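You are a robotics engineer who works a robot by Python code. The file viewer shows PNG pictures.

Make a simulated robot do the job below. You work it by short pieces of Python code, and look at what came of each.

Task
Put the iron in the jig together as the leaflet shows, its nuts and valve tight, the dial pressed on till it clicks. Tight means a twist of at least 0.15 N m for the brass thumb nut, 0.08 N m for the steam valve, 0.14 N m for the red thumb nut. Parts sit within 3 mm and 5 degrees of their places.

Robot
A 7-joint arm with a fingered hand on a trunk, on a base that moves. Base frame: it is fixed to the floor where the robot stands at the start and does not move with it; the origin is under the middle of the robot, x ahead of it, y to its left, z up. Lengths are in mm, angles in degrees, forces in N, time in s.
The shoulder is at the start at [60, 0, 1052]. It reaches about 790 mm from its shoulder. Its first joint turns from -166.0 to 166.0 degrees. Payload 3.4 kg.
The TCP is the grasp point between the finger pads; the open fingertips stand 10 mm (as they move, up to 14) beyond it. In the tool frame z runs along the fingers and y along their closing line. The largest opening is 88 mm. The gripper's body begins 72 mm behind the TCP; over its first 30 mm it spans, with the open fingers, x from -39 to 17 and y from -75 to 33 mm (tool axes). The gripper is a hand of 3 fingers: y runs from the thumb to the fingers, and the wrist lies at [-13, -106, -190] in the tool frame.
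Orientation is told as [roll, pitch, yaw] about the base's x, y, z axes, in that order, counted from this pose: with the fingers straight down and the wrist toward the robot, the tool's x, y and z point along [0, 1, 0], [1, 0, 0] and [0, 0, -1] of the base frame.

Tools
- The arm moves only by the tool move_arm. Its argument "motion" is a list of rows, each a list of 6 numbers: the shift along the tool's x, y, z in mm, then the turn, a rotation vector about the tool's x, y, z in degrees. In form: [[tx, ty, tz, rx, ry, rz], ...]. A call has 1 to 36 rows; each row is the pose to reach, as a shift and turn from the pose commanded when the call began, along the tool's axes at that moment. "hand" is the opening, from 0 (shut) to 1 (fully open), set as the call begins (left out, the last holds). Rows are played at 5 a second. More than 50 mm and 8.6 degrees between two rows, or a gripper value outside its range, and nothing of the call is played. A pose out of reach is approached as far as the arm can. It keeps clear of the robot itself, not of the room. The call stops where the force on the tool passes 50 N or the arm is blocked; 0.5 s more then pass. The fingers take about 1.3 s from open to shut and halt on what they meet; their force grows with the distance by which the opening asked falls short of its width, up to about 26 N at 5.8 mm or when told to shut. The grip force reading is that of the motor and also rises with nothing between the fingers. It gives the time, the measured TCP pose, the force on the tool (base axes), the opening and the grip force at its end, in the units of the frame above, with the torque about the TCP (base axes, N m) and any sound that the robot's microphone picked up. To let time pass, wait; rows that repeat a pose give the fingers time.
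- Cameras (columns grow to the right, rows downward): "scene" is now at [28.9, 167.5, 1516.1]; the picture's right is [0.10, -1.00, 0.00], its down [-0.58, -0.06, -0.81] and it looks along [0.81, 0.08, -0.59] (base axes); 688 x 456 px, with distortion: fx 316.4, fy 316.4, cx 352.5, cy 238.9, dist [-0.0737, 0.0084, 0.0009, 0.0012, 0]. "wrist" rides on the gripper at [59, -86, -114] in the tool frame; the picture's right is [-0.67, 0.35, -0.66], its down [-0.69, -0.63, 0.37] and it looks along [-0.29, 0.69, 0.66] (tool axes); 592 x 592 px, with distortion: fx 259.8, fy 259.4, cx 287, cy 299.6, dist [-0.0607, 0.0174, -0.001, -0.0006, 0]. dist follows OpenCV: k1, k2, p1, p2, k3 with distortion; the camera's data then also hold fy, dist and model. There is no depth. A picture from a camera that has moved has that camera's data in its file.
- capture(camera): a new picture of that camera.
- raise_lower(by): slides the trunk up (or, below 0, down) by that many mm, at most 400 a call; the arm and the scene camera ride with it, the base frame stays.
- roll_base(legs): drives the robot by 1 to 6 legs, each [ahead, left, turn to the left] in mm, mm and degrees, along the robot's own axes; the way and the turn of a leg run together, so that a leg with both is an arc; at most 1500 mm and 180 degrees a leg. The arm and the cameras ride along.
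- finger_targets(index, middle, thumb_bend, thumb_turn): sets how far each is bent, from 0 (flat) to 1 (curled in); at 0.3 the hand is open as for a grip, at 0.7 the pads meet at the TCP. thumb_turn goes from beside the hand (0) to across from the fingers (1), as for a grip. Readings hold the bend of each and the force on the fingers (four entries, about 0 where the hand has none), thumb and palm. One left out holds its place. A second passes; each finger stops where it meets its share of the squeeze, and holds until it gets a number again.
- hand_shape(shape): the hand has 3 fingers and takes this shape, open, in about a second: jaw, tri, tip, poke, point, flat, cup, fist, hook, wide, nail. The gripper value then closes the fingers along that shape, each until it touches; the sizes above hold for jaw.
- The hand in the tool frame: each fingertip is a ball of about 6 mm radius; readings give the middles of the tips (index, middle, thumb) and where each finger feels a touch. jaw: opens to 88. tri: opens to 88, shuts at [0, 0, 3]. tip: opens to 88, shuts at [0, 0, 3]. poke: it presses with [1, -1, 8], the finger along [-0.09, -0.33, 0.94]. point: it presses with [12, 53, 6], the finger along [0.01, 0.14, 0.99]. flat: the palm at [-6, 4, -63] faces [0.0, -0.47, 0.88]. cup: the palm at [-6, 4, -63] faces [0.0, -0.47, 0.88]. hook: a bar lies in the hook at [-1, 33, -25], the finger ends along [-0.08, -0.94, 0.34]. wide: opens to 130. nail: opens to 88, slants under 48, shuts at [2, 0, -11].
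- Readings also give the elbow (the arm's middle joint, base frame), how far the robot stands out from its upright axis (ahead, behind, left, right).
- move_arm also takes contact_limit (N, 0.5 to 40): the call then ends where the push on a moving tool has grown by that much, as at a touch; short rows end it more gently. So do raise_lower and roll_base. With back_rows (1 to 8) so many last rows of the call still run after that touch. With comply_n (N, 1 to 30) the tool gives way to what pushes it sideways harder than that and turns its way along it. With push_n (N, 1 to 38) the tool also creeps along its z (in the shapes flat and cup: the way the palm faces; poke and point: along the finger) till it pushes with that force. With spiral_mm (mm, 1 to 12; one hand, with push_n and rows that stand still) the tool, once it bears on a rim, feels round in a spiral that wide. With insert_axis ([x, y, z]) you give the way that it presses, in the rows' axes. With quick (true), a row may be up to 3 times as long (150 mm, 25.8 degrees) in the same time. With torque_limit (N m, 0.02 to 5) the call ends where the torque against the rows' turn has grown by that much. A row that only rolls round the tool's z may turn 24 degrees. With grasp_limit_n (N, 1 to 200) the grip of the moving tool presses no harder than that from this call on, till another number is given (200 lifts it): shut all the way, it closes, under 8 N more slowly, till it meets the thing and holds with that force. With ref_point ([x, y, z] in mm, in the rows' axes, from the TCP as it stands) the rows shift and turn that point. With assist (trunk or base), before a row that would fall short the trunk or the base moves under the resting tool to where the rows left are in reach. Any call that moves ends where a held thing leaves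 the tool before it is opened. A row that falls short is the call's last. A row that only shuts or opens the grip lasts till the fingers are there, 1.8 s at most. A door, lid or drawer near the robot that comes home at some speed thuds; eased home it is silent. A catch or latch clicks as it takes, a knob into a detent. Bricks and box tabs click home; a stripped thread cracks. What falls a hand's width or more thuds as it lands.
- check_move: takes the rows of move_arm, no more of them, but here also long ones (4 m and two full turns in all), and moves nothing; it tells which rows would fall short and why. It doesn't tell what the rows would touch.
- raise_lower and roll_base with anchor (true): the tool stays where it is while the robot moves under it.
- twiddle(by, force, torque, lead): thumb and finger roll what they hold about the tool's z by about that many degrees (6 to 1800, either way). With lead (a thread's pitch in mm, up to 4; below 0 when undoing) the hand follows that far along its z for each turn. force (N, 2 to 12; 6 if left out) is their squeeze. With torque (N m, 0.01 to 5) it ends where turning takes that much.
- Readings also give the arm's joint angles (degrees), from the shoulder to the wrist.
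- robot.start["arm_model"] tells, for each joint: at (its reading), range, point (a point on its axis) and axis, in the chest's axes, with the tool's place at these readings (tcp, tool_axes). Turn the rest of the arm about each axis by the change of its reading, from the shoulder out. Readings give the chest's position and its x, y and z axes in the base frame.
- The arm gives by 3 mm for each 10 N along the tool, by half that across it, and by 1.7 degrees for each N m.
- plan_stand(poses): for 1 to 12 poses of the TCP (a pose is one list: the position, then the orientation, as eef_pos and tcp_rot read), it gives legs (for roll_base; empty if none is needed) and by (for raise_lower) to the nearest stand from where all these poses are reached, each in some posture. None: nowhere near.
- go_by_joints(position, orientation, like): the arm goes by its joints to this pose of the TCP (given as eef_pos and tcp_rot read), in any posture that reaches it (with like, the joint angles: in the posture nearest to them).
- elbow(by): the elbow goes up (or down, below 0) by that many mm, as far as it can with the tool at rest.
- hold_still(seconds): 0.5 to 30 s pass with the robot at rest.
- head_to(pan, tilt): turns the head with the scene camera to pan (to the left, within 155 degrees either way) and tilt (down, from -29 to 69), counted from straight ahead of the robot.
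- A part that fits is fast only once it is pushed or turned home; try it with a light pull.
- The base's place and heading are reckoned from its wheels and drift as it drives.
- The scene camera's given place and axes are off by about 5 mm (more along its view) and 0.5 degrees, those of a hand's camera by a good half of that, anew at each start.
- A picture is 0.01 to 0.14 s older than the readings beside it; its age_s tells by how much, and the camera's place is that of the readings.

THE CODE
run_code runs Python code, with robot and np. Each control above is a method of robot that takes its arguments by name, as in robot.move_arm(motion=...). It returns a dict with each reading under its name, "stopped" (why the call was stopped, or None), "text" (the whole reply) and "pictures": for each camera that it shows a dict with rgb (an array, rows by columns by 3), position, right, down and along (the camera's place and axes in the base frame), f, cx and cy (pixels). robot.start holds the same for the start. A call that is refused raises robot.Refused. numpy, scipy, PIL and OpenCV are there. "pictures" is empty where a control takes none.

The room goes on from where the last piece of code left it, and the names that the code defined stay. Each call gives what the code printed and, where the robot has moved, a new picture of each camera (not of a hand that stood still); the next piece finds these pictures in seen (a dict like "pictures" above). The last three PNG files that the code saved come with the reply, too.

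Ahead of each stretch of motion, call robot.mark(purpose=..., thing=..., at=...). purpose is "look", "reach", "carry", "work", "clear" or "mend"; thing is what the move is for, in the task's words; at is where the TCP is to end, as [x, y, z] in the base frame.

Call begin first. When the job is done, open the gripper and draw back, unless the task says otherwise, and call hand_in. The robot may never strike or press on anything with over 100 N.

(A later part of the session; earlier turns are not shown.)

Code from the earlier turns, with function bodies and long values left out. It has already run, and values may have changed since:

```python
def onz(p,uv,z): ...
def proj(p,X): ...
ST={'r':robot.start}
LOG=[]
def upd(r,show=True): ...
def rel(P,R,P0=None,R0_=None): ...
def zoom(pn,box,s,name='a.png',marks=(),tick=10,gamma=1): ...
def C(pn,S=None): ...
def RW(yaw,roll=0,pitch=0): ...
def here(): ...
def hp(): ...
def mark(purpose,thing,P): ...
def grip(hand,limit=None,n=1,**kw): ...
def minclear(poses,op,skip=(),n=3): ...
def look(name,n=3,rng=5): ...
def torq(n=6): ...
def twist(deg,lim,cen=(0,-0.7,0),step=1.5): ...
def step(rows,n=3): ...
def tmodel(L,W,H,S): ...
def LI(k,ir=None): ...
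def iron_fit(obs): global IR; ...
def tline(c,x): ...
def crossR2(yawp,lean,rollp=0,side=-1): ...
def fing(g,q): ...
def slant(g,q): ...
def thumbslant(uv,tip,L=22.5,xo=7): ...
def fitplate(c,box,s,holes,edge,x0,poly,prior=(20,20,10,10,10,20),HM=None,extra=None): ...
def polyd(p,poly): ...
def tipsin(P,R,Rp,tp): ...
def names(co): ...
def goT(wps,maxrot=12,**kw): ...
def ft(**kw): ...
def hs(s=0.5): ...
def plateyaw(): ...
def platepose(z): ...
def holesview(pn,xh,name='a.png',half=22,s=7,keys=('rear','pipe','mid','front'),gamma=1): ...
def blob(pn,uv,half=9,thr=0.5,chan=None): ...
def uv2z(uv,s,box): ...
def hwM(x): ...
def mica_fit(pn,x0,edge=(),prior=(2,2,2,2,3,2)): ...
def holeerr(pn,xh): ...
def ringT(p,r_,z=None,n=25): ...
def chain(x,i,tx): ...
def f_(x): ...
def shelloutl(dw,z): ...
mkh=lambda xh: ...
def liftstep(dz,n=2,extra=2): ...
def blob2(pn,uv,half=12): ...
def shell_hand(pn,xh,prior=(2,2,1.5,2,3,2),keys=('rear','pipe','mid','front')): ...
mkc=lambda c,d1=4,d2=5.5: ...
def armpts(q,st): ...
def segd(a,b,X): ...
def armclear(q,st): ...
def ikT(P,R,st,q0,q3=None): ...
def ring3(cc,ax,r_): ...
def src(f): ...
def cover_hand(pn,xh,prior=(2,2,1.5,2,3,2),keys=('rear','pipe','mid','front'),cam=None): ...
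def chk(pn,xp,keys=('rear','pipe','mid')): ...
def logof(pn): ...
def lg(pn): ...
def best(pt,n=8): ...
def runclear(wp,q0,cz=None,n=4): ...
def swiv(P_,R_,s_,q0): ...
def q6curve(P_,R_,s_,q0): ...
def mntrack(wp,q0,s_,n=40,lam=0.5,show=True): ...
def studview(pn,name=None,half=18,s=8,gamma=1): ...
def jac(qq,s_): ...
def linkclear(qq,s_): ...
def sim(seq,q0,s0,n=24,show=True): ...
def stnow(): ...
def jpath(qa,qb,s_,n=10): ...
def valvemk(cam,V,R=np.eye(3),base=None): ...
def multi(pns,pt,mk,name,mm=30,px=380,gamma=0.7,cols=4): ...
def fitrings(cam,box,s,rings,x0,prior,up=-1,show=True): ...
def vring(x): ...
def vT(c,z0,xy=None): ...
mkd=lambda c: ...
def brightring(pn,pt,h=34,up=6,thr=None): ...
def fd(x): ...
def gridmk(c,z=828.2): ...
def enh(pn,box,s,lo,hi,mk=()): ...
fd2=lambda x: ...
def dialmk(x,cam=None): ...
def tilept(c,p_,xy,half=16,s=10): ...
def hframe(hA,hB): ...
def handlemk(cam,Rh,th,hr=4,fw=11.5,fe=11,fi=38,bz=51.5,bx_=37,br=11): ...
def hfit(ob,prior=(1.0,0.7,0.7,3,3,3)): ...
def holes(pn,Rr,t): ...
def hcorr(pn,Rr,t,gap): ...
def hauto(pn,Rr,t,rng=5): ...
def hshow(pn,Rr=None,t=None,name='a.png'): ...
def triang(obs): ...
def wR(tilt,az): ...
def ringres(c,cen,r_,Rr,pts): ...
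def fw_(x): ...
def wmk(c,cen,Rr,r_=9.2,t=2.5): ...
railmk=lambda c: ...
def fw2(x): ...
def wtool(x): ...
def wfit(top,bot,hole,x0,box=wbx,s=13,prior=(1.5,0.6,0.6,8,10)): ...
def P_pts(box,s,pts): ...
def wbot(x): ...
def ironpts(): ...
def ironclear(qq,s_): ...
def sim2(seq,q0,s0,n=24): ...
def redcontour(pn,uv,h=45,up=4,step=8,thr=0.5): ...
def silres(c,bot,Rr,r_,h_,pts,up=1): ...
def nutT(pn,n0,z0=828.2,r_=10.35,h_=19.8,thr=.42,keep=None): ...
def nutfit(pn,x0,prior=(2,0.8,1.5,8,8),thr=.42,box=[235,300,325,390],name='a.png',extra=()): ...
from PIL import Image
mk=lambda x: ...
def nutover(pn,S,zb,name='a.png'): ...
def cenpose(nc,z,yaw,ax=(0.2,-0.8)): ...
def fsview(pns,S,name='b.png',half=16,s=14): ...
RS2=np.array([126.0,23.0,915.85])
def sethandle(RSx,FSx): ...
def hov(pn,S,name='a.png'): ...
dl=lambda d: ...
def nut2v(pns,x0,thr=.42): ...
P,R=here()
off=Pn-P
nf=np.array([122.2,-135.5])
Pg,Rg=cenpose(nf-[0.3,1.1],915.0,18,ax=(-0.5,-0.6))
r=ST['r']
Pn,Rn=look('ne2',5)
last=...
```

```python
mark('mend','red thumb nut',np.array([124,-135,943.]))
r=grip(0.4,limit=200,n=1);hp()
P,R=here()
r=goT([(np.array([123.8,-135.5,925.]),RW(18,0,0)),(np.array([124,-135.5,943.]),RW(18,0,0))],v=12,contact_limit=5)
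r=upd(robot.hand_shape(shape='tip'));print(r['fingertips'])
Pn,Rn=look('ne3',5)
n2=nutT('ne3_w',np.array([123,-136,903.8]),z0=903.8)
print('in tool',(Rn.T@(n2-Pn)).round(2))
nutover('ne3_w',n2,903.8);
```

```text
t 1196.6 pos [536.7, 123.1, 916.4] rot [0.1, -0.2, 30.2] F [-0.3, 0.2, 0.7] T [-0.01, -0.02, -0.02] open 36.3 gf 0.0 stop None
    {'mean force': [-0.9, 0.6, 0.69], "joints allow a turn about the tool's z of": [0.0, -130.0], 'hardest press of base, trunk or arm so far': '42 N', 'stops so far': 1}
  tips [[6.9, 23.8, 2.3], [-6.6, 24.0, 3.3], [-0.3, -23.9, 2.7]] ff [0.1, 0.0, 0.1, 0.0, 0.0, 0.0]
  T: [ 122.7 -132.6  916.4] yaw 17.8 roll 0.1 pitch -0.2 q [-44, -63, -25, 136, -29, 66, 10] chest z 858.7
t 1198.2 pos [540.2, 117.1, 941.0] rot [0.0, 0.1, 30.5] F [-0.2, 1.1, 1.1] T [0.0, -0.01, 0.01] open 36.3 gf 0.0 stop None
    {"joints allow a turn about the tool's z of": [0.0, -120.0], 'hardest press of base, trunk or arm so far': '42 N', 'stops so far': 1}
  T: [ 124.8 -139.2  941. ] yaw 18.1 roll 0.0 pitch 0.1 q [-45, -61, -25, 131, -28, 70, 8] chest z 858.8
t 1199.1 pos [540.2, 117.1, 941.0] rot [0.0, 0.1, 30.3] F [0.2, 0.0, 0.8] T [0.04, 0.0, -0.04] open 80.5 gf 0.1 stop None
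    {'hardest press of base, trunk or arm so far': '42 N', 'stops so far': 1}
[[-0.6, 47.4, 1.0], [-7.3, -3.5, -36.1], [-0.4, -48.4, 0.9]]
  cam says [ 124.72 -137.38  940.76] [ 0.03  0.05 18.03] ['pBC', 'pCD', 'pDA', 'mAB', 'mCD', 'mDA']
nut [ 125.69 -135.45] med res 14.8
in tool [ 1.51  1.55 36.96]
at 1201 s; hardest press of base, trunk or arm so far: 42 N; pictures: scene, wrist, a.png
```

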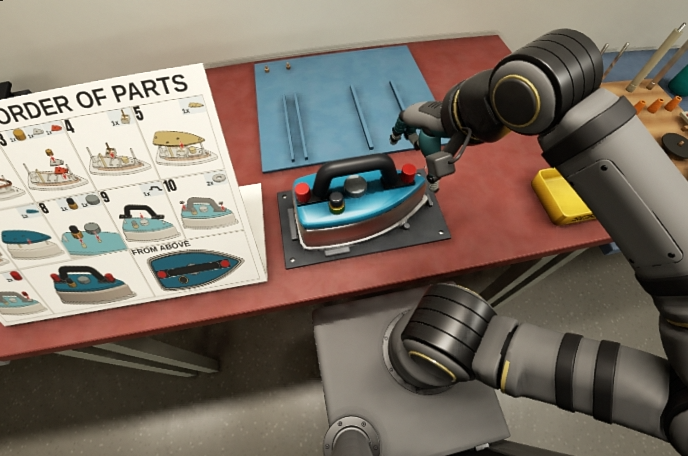

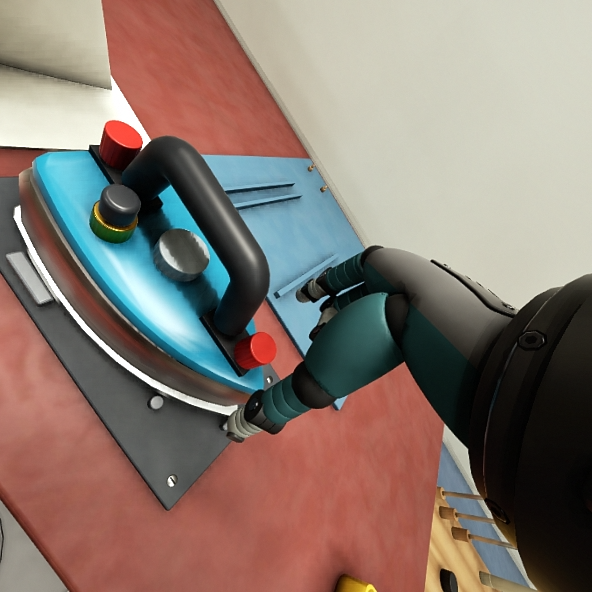

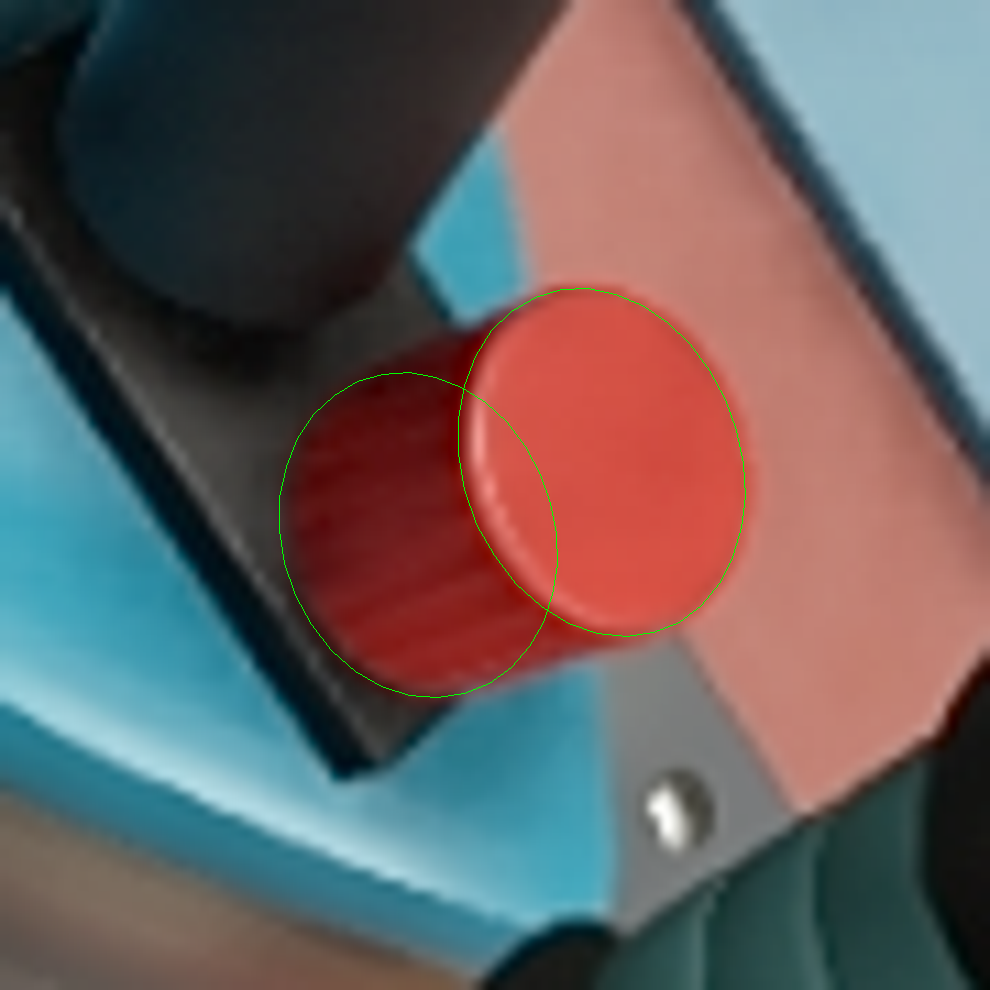

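```python
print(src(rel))
# top-face centre of a nut from the bright top ellipse; relative to the foot corners
def crop(pn,S,zb,half=40,s=12,extra=()):
    c=C(pn);uv=proj(c,np.r_[S[:2],zb+5])[0];b=[int(uv[0]-half),int(uv[1]-half),int(uv[0]+half),int(uv[1]+half)];print(pn,b)
    return zoom(pn,b,s,None,list(extra),gamma=.6)
o=Image.new('RGB',(1920,960))
o.paste(crop('nb5_w',RS2,903.3),(0,0));o.paste(crop('nc0_w',RS2,903.3),(960,0));o.save('a.png')
o=Image.new('RGB',(1920,960))
o.paste(crop('ne3_w',n2,903.3),(0,0));o.paste(crop('nd6_w',[126,-133.2],903.3),(960,0));o.save('b.png')
```

```text
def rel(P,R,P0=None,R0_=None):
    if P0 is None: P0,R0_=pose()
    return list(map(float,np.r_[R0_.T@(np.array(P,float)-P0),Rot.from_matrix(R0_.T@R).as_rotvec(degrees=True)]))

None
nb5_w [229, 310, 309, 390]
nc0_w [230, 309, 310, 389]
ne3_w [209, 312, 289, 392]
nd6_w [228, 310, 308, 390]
at 1201 s; hardest press of base, trunk or arm so far: 42 N; pictures: a.png, b.png
```

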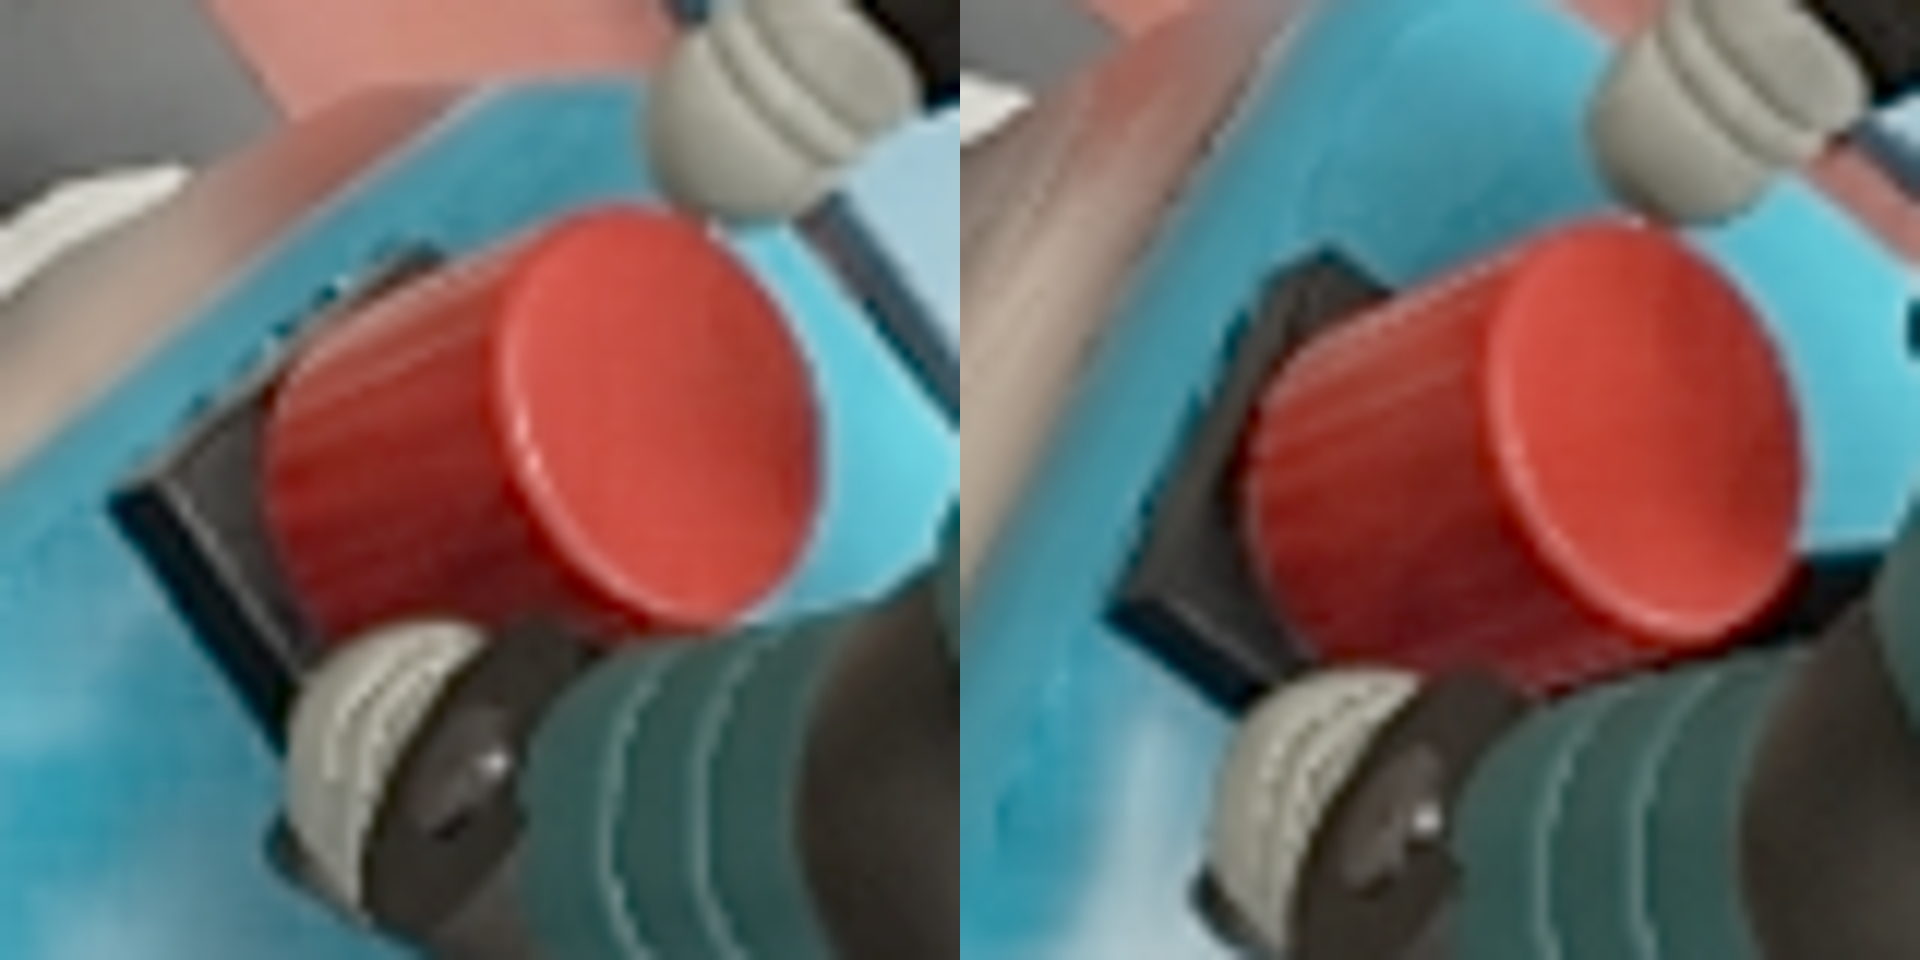

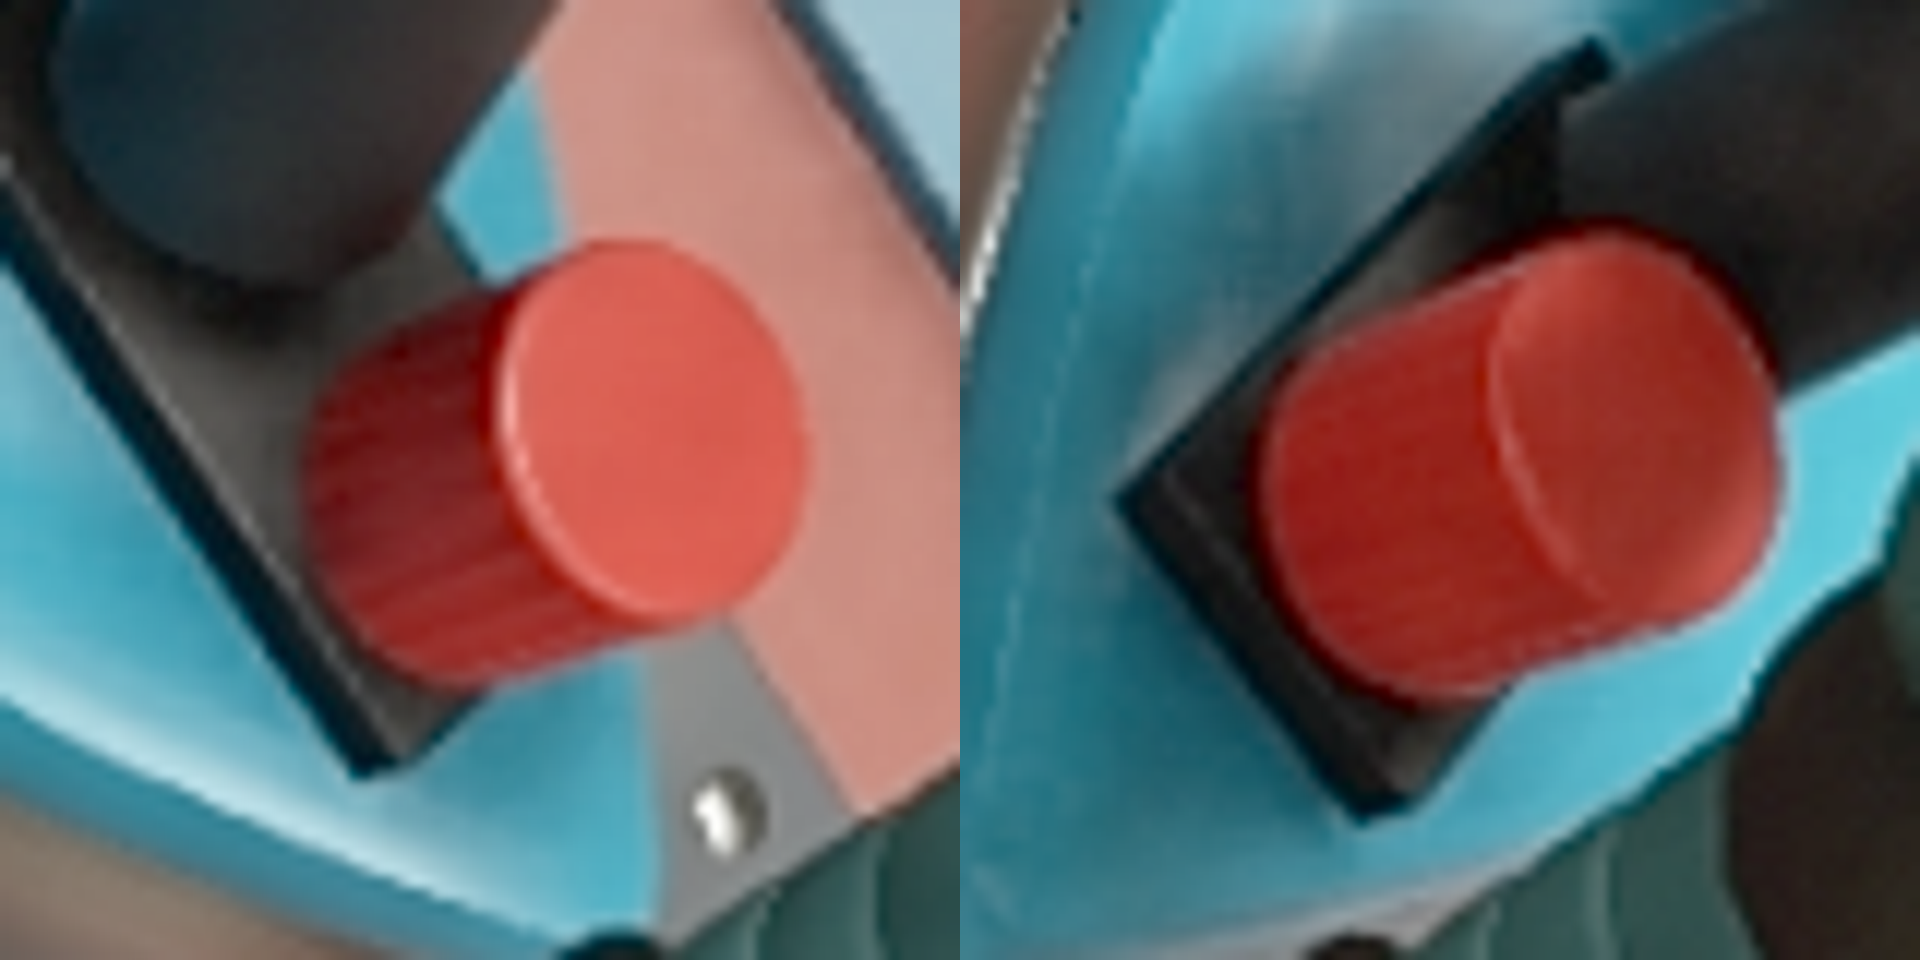

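```python
def px(b,p,s=12): return np.array(b)+np.array(p)/s-0.5
def dist(pn,b,cen,e0,e1):
    c=C(pn);a=np.ravel(onz(c,px(b,e0),901));bb=np.ravel(onz(c,px(b,e1),901));t=(bb-a)[:2];t/=np.linalg.norm(t);out=[]
    for z in (923,924):
        n_=np.ravel(onz(c,px(b,cen),z));d=(n_-a)[:2];out.append(abs(t[0]*d[1]-t[1]*d[0]))
    print(pn,'dist at z=923, 924',np.round(out,2),'dir',t.round(2),'nut',np.ravel(onz(c,px(b,cen),923)).round(1))
dist('nb5_w',[229,310],(661,418),(155,485),(295,660))
dist('nc0_w',[230,309],(686,433),(185,592),(330,678))
dist('ne3_w',[209,312],(654,436),(60,270),(400,762))
print('end edges')
dist('nb5_w',[229,310],(661,418),(155,485),(420,255))
dist('nc0_w',[230,309],(686,433),(185,592),(370,270))
dist('nd6_w',[228,310],(677,427),(200,488),(440,795))
```

```text
nb5_w dist at z=923, 924 [10.21  9.33] dir [ 0.05 -1.  ] nut [125.4  23.9 923. ]
nc0_w dist at z=923, 924 [9.59 8.89] dir [ 0.09 -1.  ] nut [125.6  22.7 923. ]
ne3_w dist at z=923, 924 [10.64  9.86] dir [ 0.03 -1.  ] nut [ 126.  -135.9  923. ]
end edges
nb5_w dist at z=923, 924 [9.94 9.64] dir [ 1.   -0.02] nut [125.4  23.9 923. ]
nc0_w dist at z=923, 924 [9.95 9.39] dir [ 1.   -0.08] nut [125.6  22.7 923. ]
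nd6_w dist at z=923, 924 [10.26  9.3 ] dir [1.   0.03] nut [ 126.4 -132.9  923. ]
at 1201 s; hardest press of base, trunk or arm so far: 42 N; pictures: none, as the robot has not moved
```

```python
nf=np.array([126.0,-135.8]);sethandle(np.array([125.6,22.3]),nf)
Pg=np.array([126.6,-138.2,917.3]);Rg=RW(22,0,0)
mark('reach','red thumb nut',Pg)
r=goT([(Pg+[-0.5,0,14],RW(21,0,0)),(Pg,Rg)],v=6,hand=0.34,extra=1,contact_limit=4)
print(r['fingertips'])
Pn,Rn=look('ne4',5)
print('in tool',(Rn.T@(np.r_[nf,903.9]-Pn)).round(2))
nutover('ne4_w',nf,903.9);
```

```text
t 1203.1 pos [541.3, 118.9, 917.8] rot [-0.1, -0.1, 34.6] F [0.4, 0.0, -0.6] T [0.01, 0.0, -0.03] open 26.2 gf 0.1 stop None
    {"joints allow a turn about the tool's z of": [0.0, -130.0], 'hardest press of base, trunk or arm so far': '42 N', 'stops so far': 1}
  T: [ 126.2 -137.7  917.8] yaw 22.2 roll -0.1 pitch -0.1 q [-46, -63, -28, 135, -28, 66, 4] chest z 858.8
[[-0.5, 19.9, 3.4], [-7.2, -1.9, -39.4], [0.3, -20.0, 3.4]]
  cam says [ 127.2  -136.29  917.8 ] [-0.08 -0.13 22.17] ['pAB', 'pCD', 'pDA', 'mAB', 'mCD', 'mDA']
in tool [ 0.93 -0.96 13.9 ]
at 1203 s; hardest press of base, trunk or arm so far: 42 N; pictures: scene, wrist, a.png
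```

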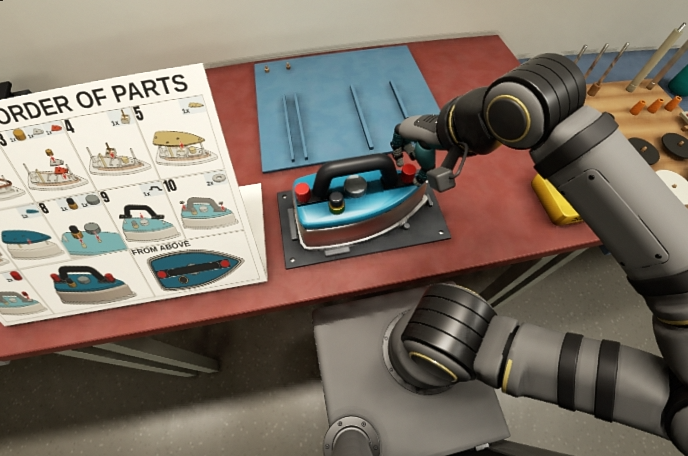

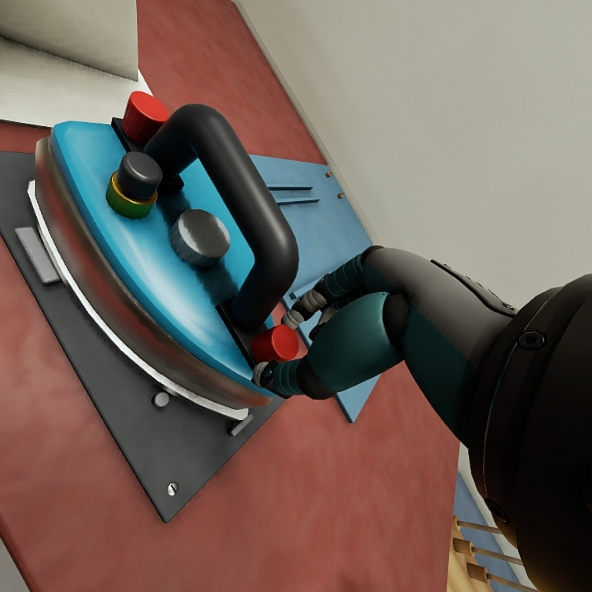

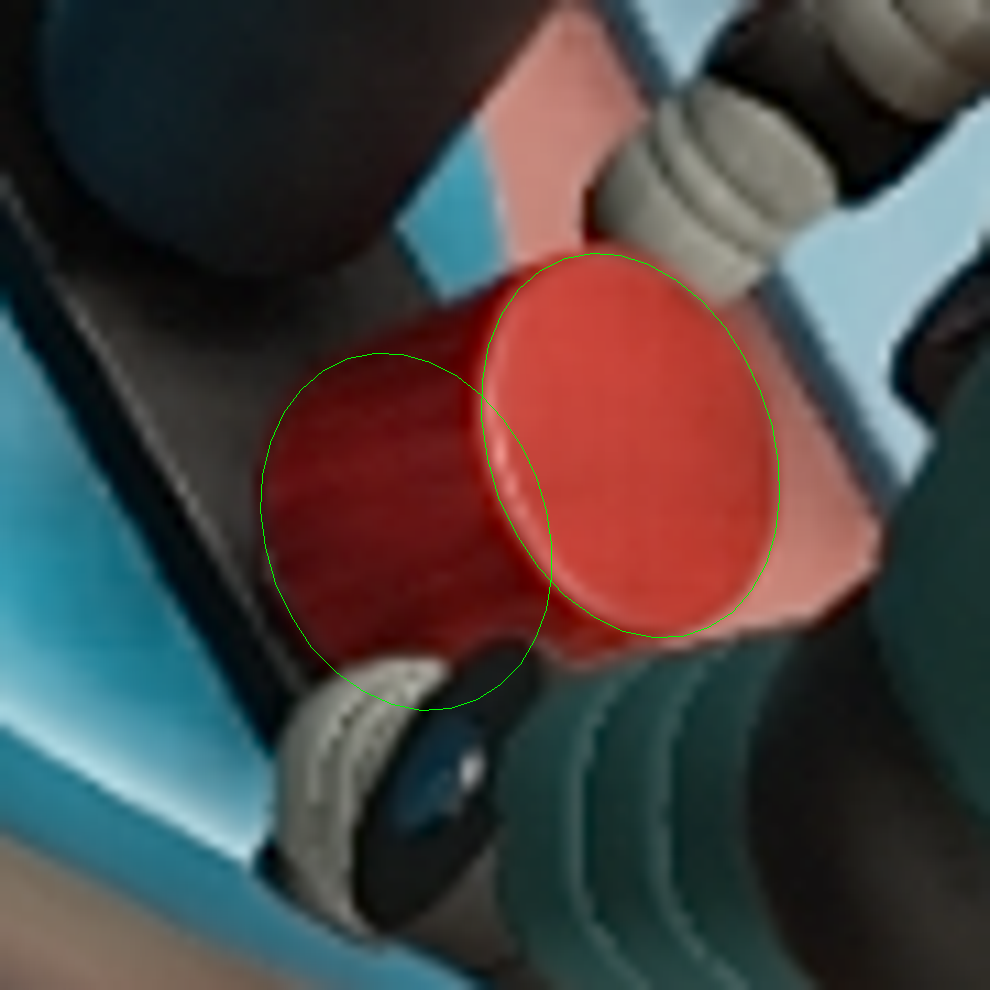

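```python
mark('work','red thumb nut',here()[0])
r=grip(0,limit=9,n=1);print(r.get('touch'),r['opening'])
tips=np.array(r['fingertips']);cx_=(tips[0]+tips[2])/2;print(cx_)
if r['opening']>11:
    r=twist(56,0.09,cen=(0.6,-1.2,0),step=4)
    print(r['stopped'])
    T1_=torq(2)
    Pn,Rn=look('ne5',3)
    nutover('ne5_w',nf,903.8)
```

```text
t 1204.6 pos [541.3, 118.8, 917.5] rot [-0.1, -0.1, 34.6] F [0.0, -0.8, -0.2] T [-0.02, -0.03, 0.02] open 15.5 gf 9.0 stop None
    {'mean force': [0.11, -0.47, 0.0], 'touch': [[0.2, 9.2, 3.1], None, [-0.2, -11.3, 2.2]], "joints allow a turn about the tool's z of": [0.0, -130.0], 'hardest press of base, trunk or arm so far': '42 N', 'stops so far': 1}
  tips [[1.7, 12.8, 2.8], [-7.5, -2.7, -43.7], [-0.7, -15.1, 1.9]] ff [8.4, 0.0, 0.0, 0.0, 8.4, 0.1]
[[0.2, 9.2, 3.1], None, [-0.2, -11.3, 2.2]] 15.5
[ 0.5  -1.15  2.35]
t 1209.6 pos [541.8, 117.8, 917.7] rot [-0.1, 0.0, -12.3] F [0.0, -1.4, 0.5] T [0.0, -0.04, 0.09] open 14.9 gf 9.0 stop stopped in row 13: the torque grew by the amount asked; the commanded pose is now the measured one
    {'touch': [[0.1, 9.4, 2.3], None, [0.2, -11.2, 2.1]], "joints allow a turn about the tool's z of": [0.0, -170.0], 'hardest press of base, trunk or arm so far': '42 N', 'stops so far': 1, 'stopped in row 13': 'the torque grew by the amount asked; the commanded pose is now the measured one'}
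  T: [ 126.5 -138.9  917.7] yaw -24.7 roll -0.1 pitch 0.0 q [-45, -54, -14, 136, -44, 78, 62] chest z 859.0
   [[-0.5, 11.5, 3.0], [-7.3, -1.8, -48.9], [0.5, -15.3, 2.2]] [8.3, 0.0, 0.0, 0.1, 8.5, 0.0] [[0.1, 9.4, 2.3], None, [0.2, -11.2, 2.1]]
stopped in row 13: the torque grew by the amount asked; the commanded pose is now the measured one
  torque [ 0.03 -0.03  0.1 ] sd [0.02 0.02 0.01] F [-0.65 -0.2   0.85]
  cam says [ 125.74 -137.59  917.51] [  0.14  -0.09 -24.67] ['pCD', 'pDA', 'mAB', 'mCD', 'mDA']
at 1210 s; hardest press of base, trunk or arm so far: 42 N; pictures: scene, wrist, a.png
```

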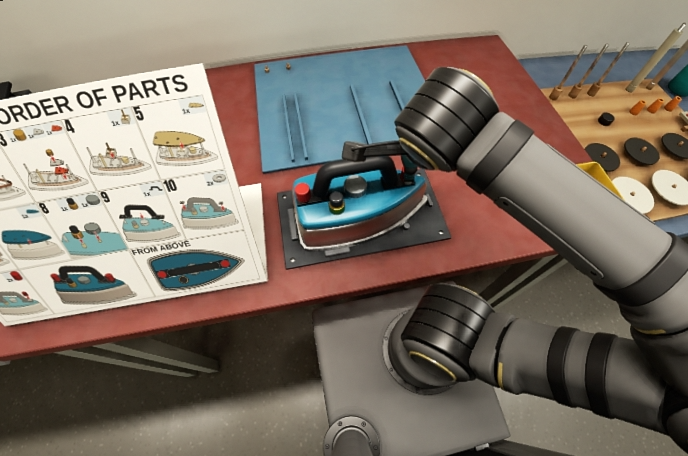

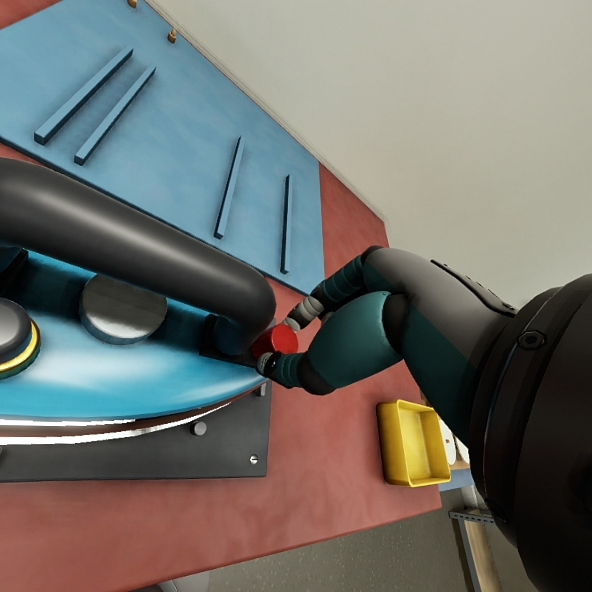

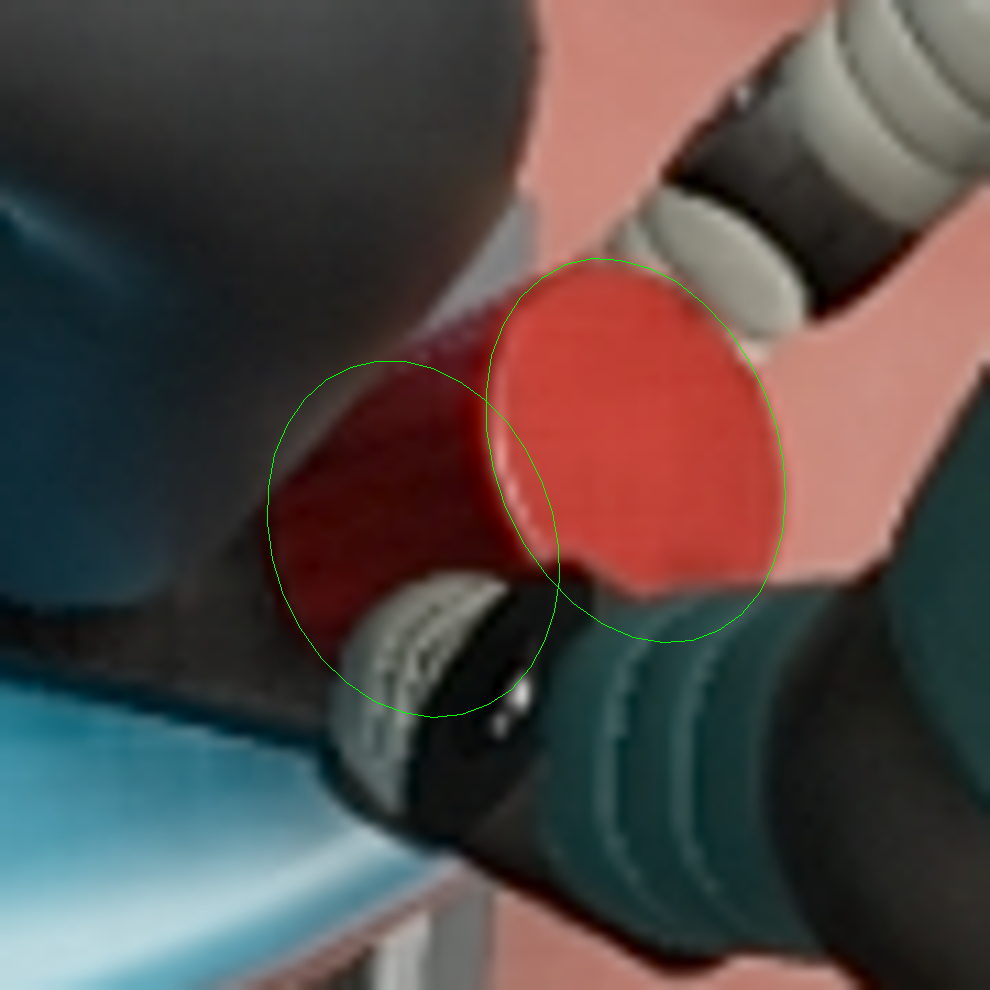

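```python
r=grip(0.33,limit=200,n=1)
rows=[[0,0,0,0,0,-5.4*k] for k in range(1,9)];rows+=[rows[-1]]
r=upd(robot.move_arm(motion=rows,ref_point=[1.2,-1.0,0]));hp();print(r['fingertips'])
Pn,Rn=look('ne6',5)
print('in tool',(Rn.T@(np.r_[nf,903.7]-Pn)).round(2))
nutover('ne6_w',nf,903.7);
```

```text
t 1211.5 pos [542.0, 118.0, 917.6] rot [0.0, 0.0, -12.4] F [-0.7, 0.4, -0.4] T [-0.01, -0.04, 0.02] open 27.3 gf 0.1 stop None
    {'mean force': [-0.26, -0.04, 0.12], "joints allow a turn about the tool's z of": [0.0, -170.0], 'hardest press of base, trunk or arm so far': '42 N', 'stops so far': 1}
  tips [[-0.6, 20.4, 4.3], [-6.8, -4.1, -41.1], [-0.3, -20.5, 2.7]] ff [0.0, 0.0, 0.0, 0.0, 0.0, 0.0]
t 1213.9 pos [542.1, 119.7, 917.3] rot [0.1, 0.1, 30.8] F [0.2, -1.0, -0.3] T [0.01, 0.01, 0.0] open 27.5 gf 0.1 stop None
    {"joints allow a turn about the tool's z of": [40.0, -130.0], 'hardest press of base, trunk or arm so far': '42 N', 'stops so far': 1}
  T: [ 127.2 -137.1  917.3] yaw 18.4 roll 0.1 pitch 0.1 q [-62, -71, -30, 135, -43, 75, 21] chest z 859.2
[[-0.6, 20.4, 4.3], [-7.2, -3.6, -39.3], [-0.3, -20.5, 2.7]]
  cam says [ 127.14 -137.09  917.77] [ 0.1   0.11 18.46] ['pCD', 'pDA', 'mAB', 'mCD', 'mDA']
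in tool [ 1.56 -0.65 14.07]
at 1214 s; hardest press of base, trunk or arm so far: 42 N; pictures: scene, wrist, a.png
```

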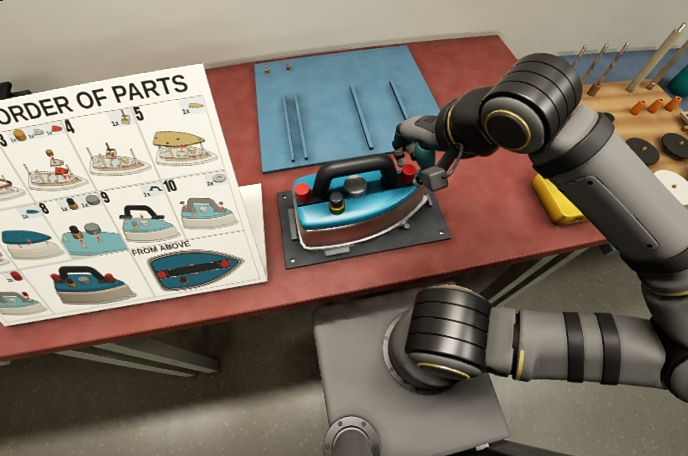

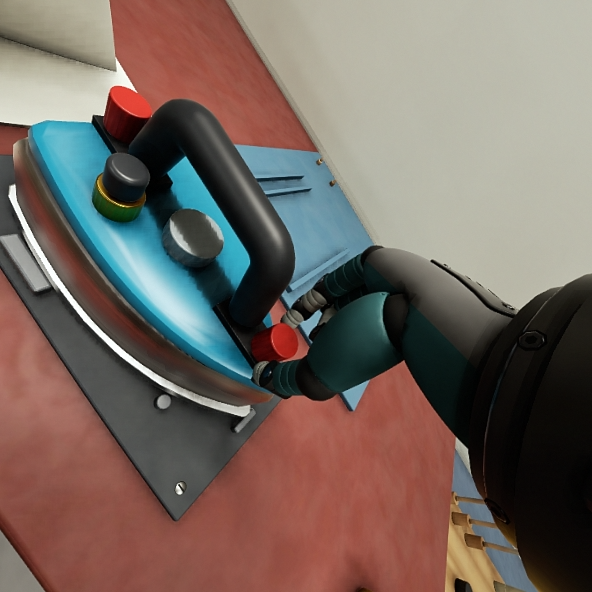

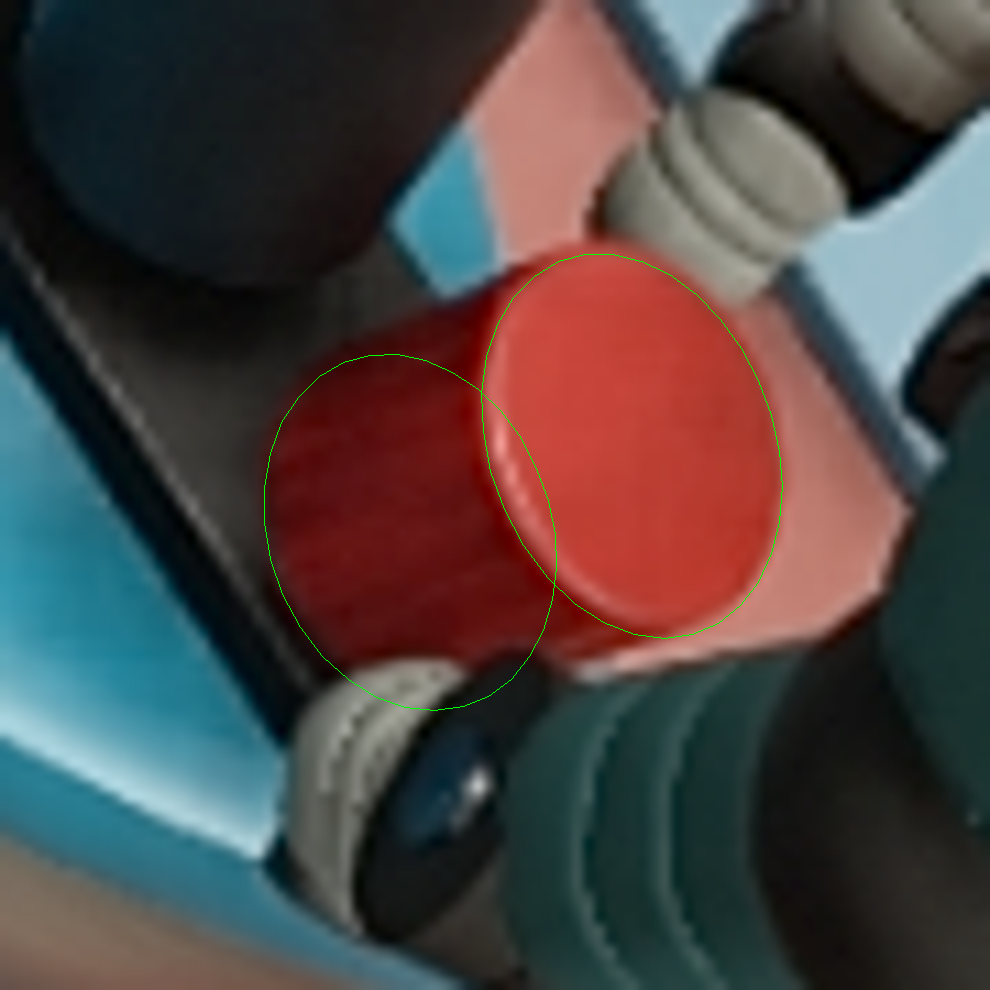

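```python
r=upd(robot.move_arm(motion=[[1.0,0.4,0,0,0,0]]*2));hp()
r=grip(0,limit=17,n=1);print(r.get('touch'),r['opening'])
T0_=torq(1);r=ST['r'];hp();print(r['fingertips'],r['finger forces'],r.get('touch'))
Pn,Rn=look('ne7',3)
print('in tool',(Rn.T@(np.r_[nf,903.7]-Pn)).round(2))
nutover('ne7_w',nf,903.7);
```

```text
t 1214.5 pos [542.0, 119.0, 917.1] rot [0.1, 0.1, 30.8] F [-0.1, -0.4, -0.1] T [-0.01, -0.02, -0.05] open 27.5 gf 0.0 stop None
    {"joints allow a turn about the tool's z of": [40.0, -130.0], 'hardest press of base, trunk or arm so far': '42 N', 'stops so far': 1}
  T: [ 126.9 -137.8  917.1] yaw 18.4 roll 0.1 pitch 0.1 q [-62, -70, -30, 135, -43, 75, 21] chest z 859.2
t 1215.8 pos [542.5, 118.6, 916.7] rot [0.1, 0.1, 30.6] F [0.8, -1.8, -0.3] T [-0.01, -0.03, -0.06] open 14.6 gf 16.7 stop None
    {'mean force': [0.48, 0.05, 0.14], 'touch': [[1.3, 7.9, 2.9], None, [-1.2, -11.1, 2.1]], "joints allow a turn about the tool's z of": [40.0, -130.0], 'hardest press of base, trunk or arm so far': '42 N', 'stops so far': 1}
  tips [[3.2, 11.7, 3.2], [-7.2, -2.3, -43.3], [0.5, -15.0, 2.3]] ff [15.5, 0.1, 0.1, 0.1, 14.9, 0.1]
[[1.3, 7.9, 2.9], None, [-1.2, -11.1, 2.1]] 14.6
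  torque [-0.03 -0.02 -0.09] sd [0. 0. 0.] F [ 0.2 -2.2 -0.2]
  T: [ 127.  -137.9  917.2] yaw 18.1 roll 0.1 pitch 0.1 q [-62, -70, -30, 136, -43, 75, 21] chest z 859.2
[[3.2, 11.7, 3.2], [-8.1, -3.3, -45.7], [-0.1, -13.8, 1.5]] [16.0, 0.0, 0.1, 0.1, 16.6, 0.0] [[1.9, 9.4, 3.0], None, [1.4, -11.4, 2.0]]
  cam says [ 127.31 -137.15  917.37] [ 0.11  0.02 18.23] ['pCD', 'pDA', 'mAB', 'mCD', 'mDA']
in tool [ 1.67 -0.82 13.68]
at 1216 s; hardest press of base, trunk or arm so far: 42 N; pictures: scene, wrist, a.png
```

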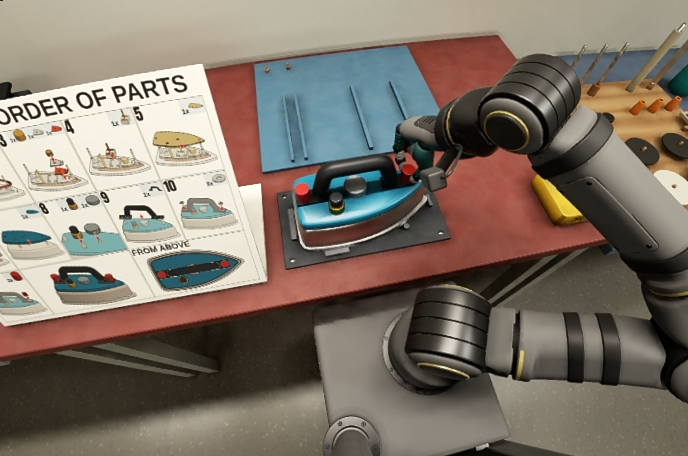

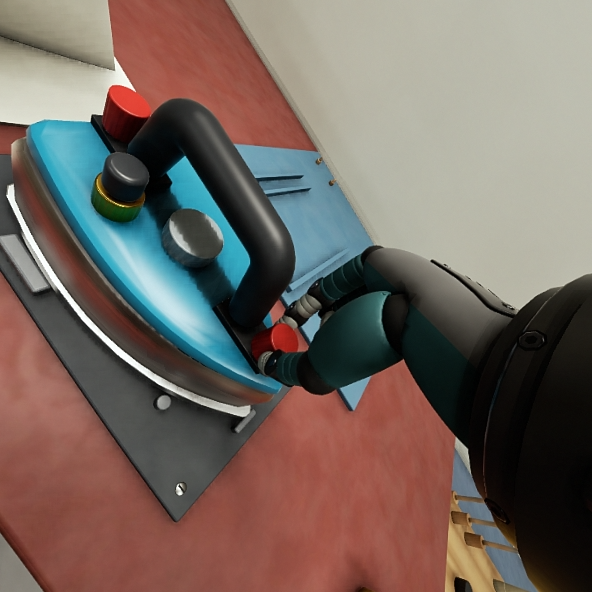

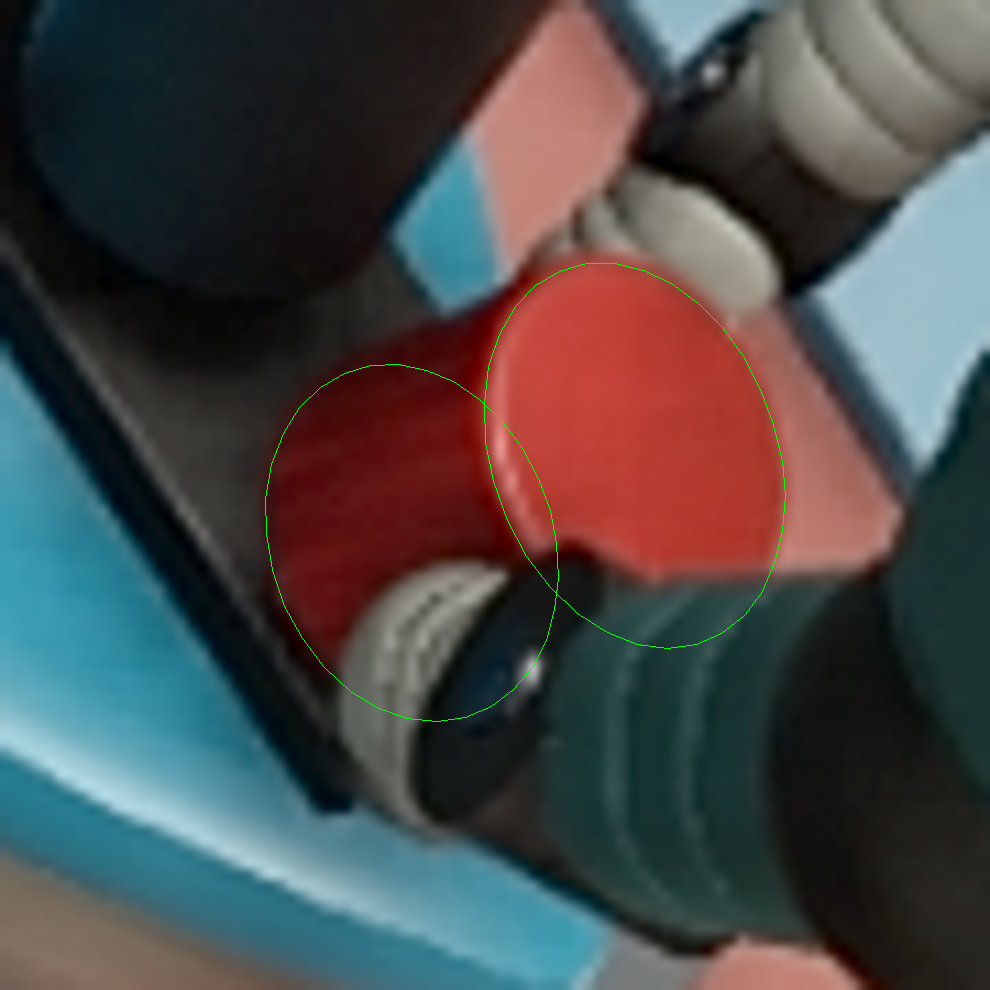

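```python
r=twist(32,0.27,cen=(1.6,-1.2,0),step=2.7)
print(r['stopped'])
T1_=torq(4);r=ST['r'];hp();print(r['fingertips'],r['finger forces'],r.get('touch'),r.get('sound'))
```

```text
t 1219.2 pos [540.8, 119.7, 917.3] rot [0.2, 0.0, -0.7] F [1.3, 1.1, 0.5] T [-0.01, -0.01, 0.15] open 12.9 gf 16.6 stop None
    {'touch': [[-1.8, 8.9, 3.4], None, [-0.7, -11.5, 1.6]], "joints allow a turn about the tool's z of": [10.0, -160.0], 'hardest press of base, trunk or arm so far': '42 N', 'stops so far': 1}
  T: [ 125.9 -136.8  917.3] yaw -13.1 roll 0.2 pitch 0.0 q [-49, -59, -18, 138, -44, 76, 51] chest z 859.4
   [[-0.3, 12.3, 2.9], [-8.0, -2.1, -49.0], [-1.4, -13.8, 1.7]] [18.8, 0.1, 0.1, 0.0, 17.2, 0.0] [[-1.8, 8.9, 3.4], None, [-0.7, -11.5, 1.6]]
None
  torque [0.01 0.   0.14] sd [0.01 0.01 0.03] F [ 1.85 -1.02 -0.3 ]
  T: [ 126.5 -138.1  917.8] yaw -13.2 roll 0.2 pitch 0.0 q [-49, -59, -18, 138, -44, 76, 51] chest z 859.4
[[1.2, 12.1, 3.1], [-8.0, -2.1, -49.0], [0.6, -13.6, 2.0]] [16.6, 0.1, 0.0, 0.1, 16.4, 0.0] [[0.6, 9.0, 2.8], None, [-0.6, -12.0, 2.2]] None
at 1220 s; hardest press of base, trunk or arm so far: 42 N; pictures: scene, wrist
```

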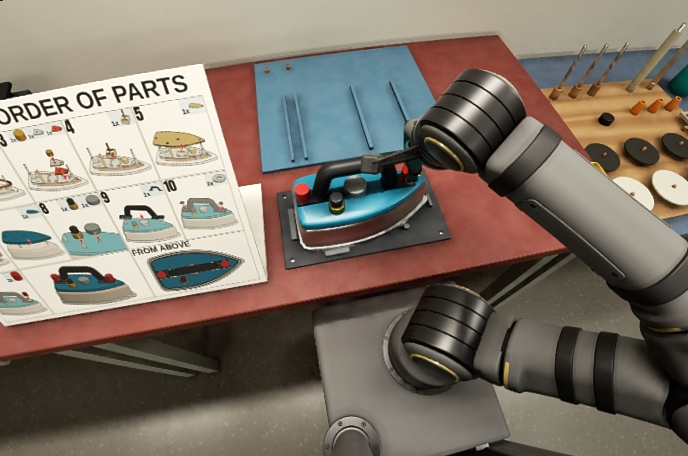

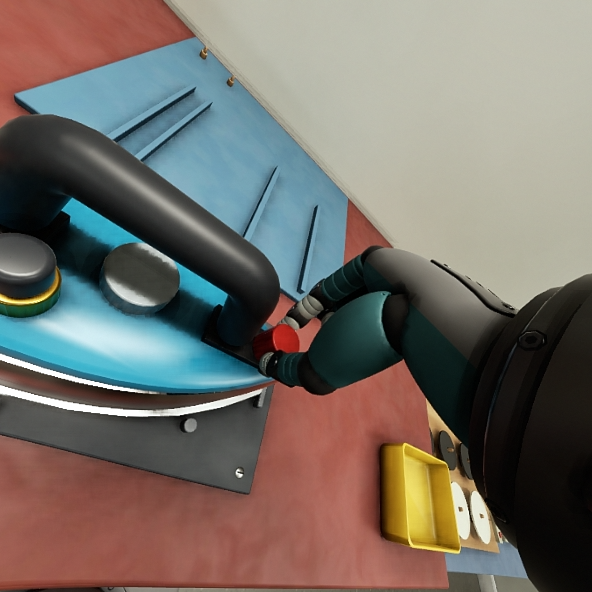

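```python
r=twist(22,0.09,cen=(0.7,-1.0,0),step=2.2)
print(r['stopped'])
T1_=torq(5);r=ST['r'];hp();print(r['fingertips'],r['finger forces'],r.get('touch'),r.get('sound'))
```

```text
t 1223.0 pos [540.2, 116.1, 916.6] rot [-0.2, -0.2, -15.9] F [-0.9, -4.9, 0.0] T [-0.02, -0.04, 0.11] open 11.3 gf 16.9 stop stopped in row 8: the torque grew by the amount asked; the commanded pose is now the measured one
    {'touch': [[2.4, 9.2, 3.8], None, [3.9, -10.6, 2.2]], "joints allow a turn about the tool's z of": [0.0, -180.0], 'hardest press of base, trunk or arm so far': '42 N', 'stops so far': 1, 'stopped in row 8': 'the torque grew by the amount asked; the commanded pose is now the measured one'}
  T: [ 124.6 -140.2  916.6] yaw -28.3 roll -0.2 pitch -0.2 q [-46, -53, -14, 136, -45, 80, 66] chest z 859.8
   [[3.8, 12.1, 4.0], [-8.0, -2.1, -49.0], [3.0, -14.0, 2.2]] [16.3, 0.1, 0.0, 0.0, 17.7, 0.0] [[2.4, 9.2, 3.8], None, [3.9, -10.6, 2.2]]
stopped in row 8: the torque grew by the amount asked; the commanded pose is now the measured one
  torque [0.01 0.01 0.18] sd [0.01 0.02 0.03] F [-1.06 -2.96 -0.1 ]
  T: [ 126.2 -139.5  915.8] yaw -28.1 roll -0.1 pitch -0.1 q [-46, -53, -14, 136, -44, 80, 66] chest z 859.8
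[[0.5, 13.0, 2.8], [-8.0, -2.1, -49.0], [1.9, -14.6, 3.2]] [16.4, 0.0, 0.0, 0.0, 16.9, 0.1] [[1.0, 9.2, 2.9], None, [3.1, -10.1, 3.5]] None
at 1225 s; hardest press of base, trunk or arm so far: 42 N; pictures: scene, wrist
```

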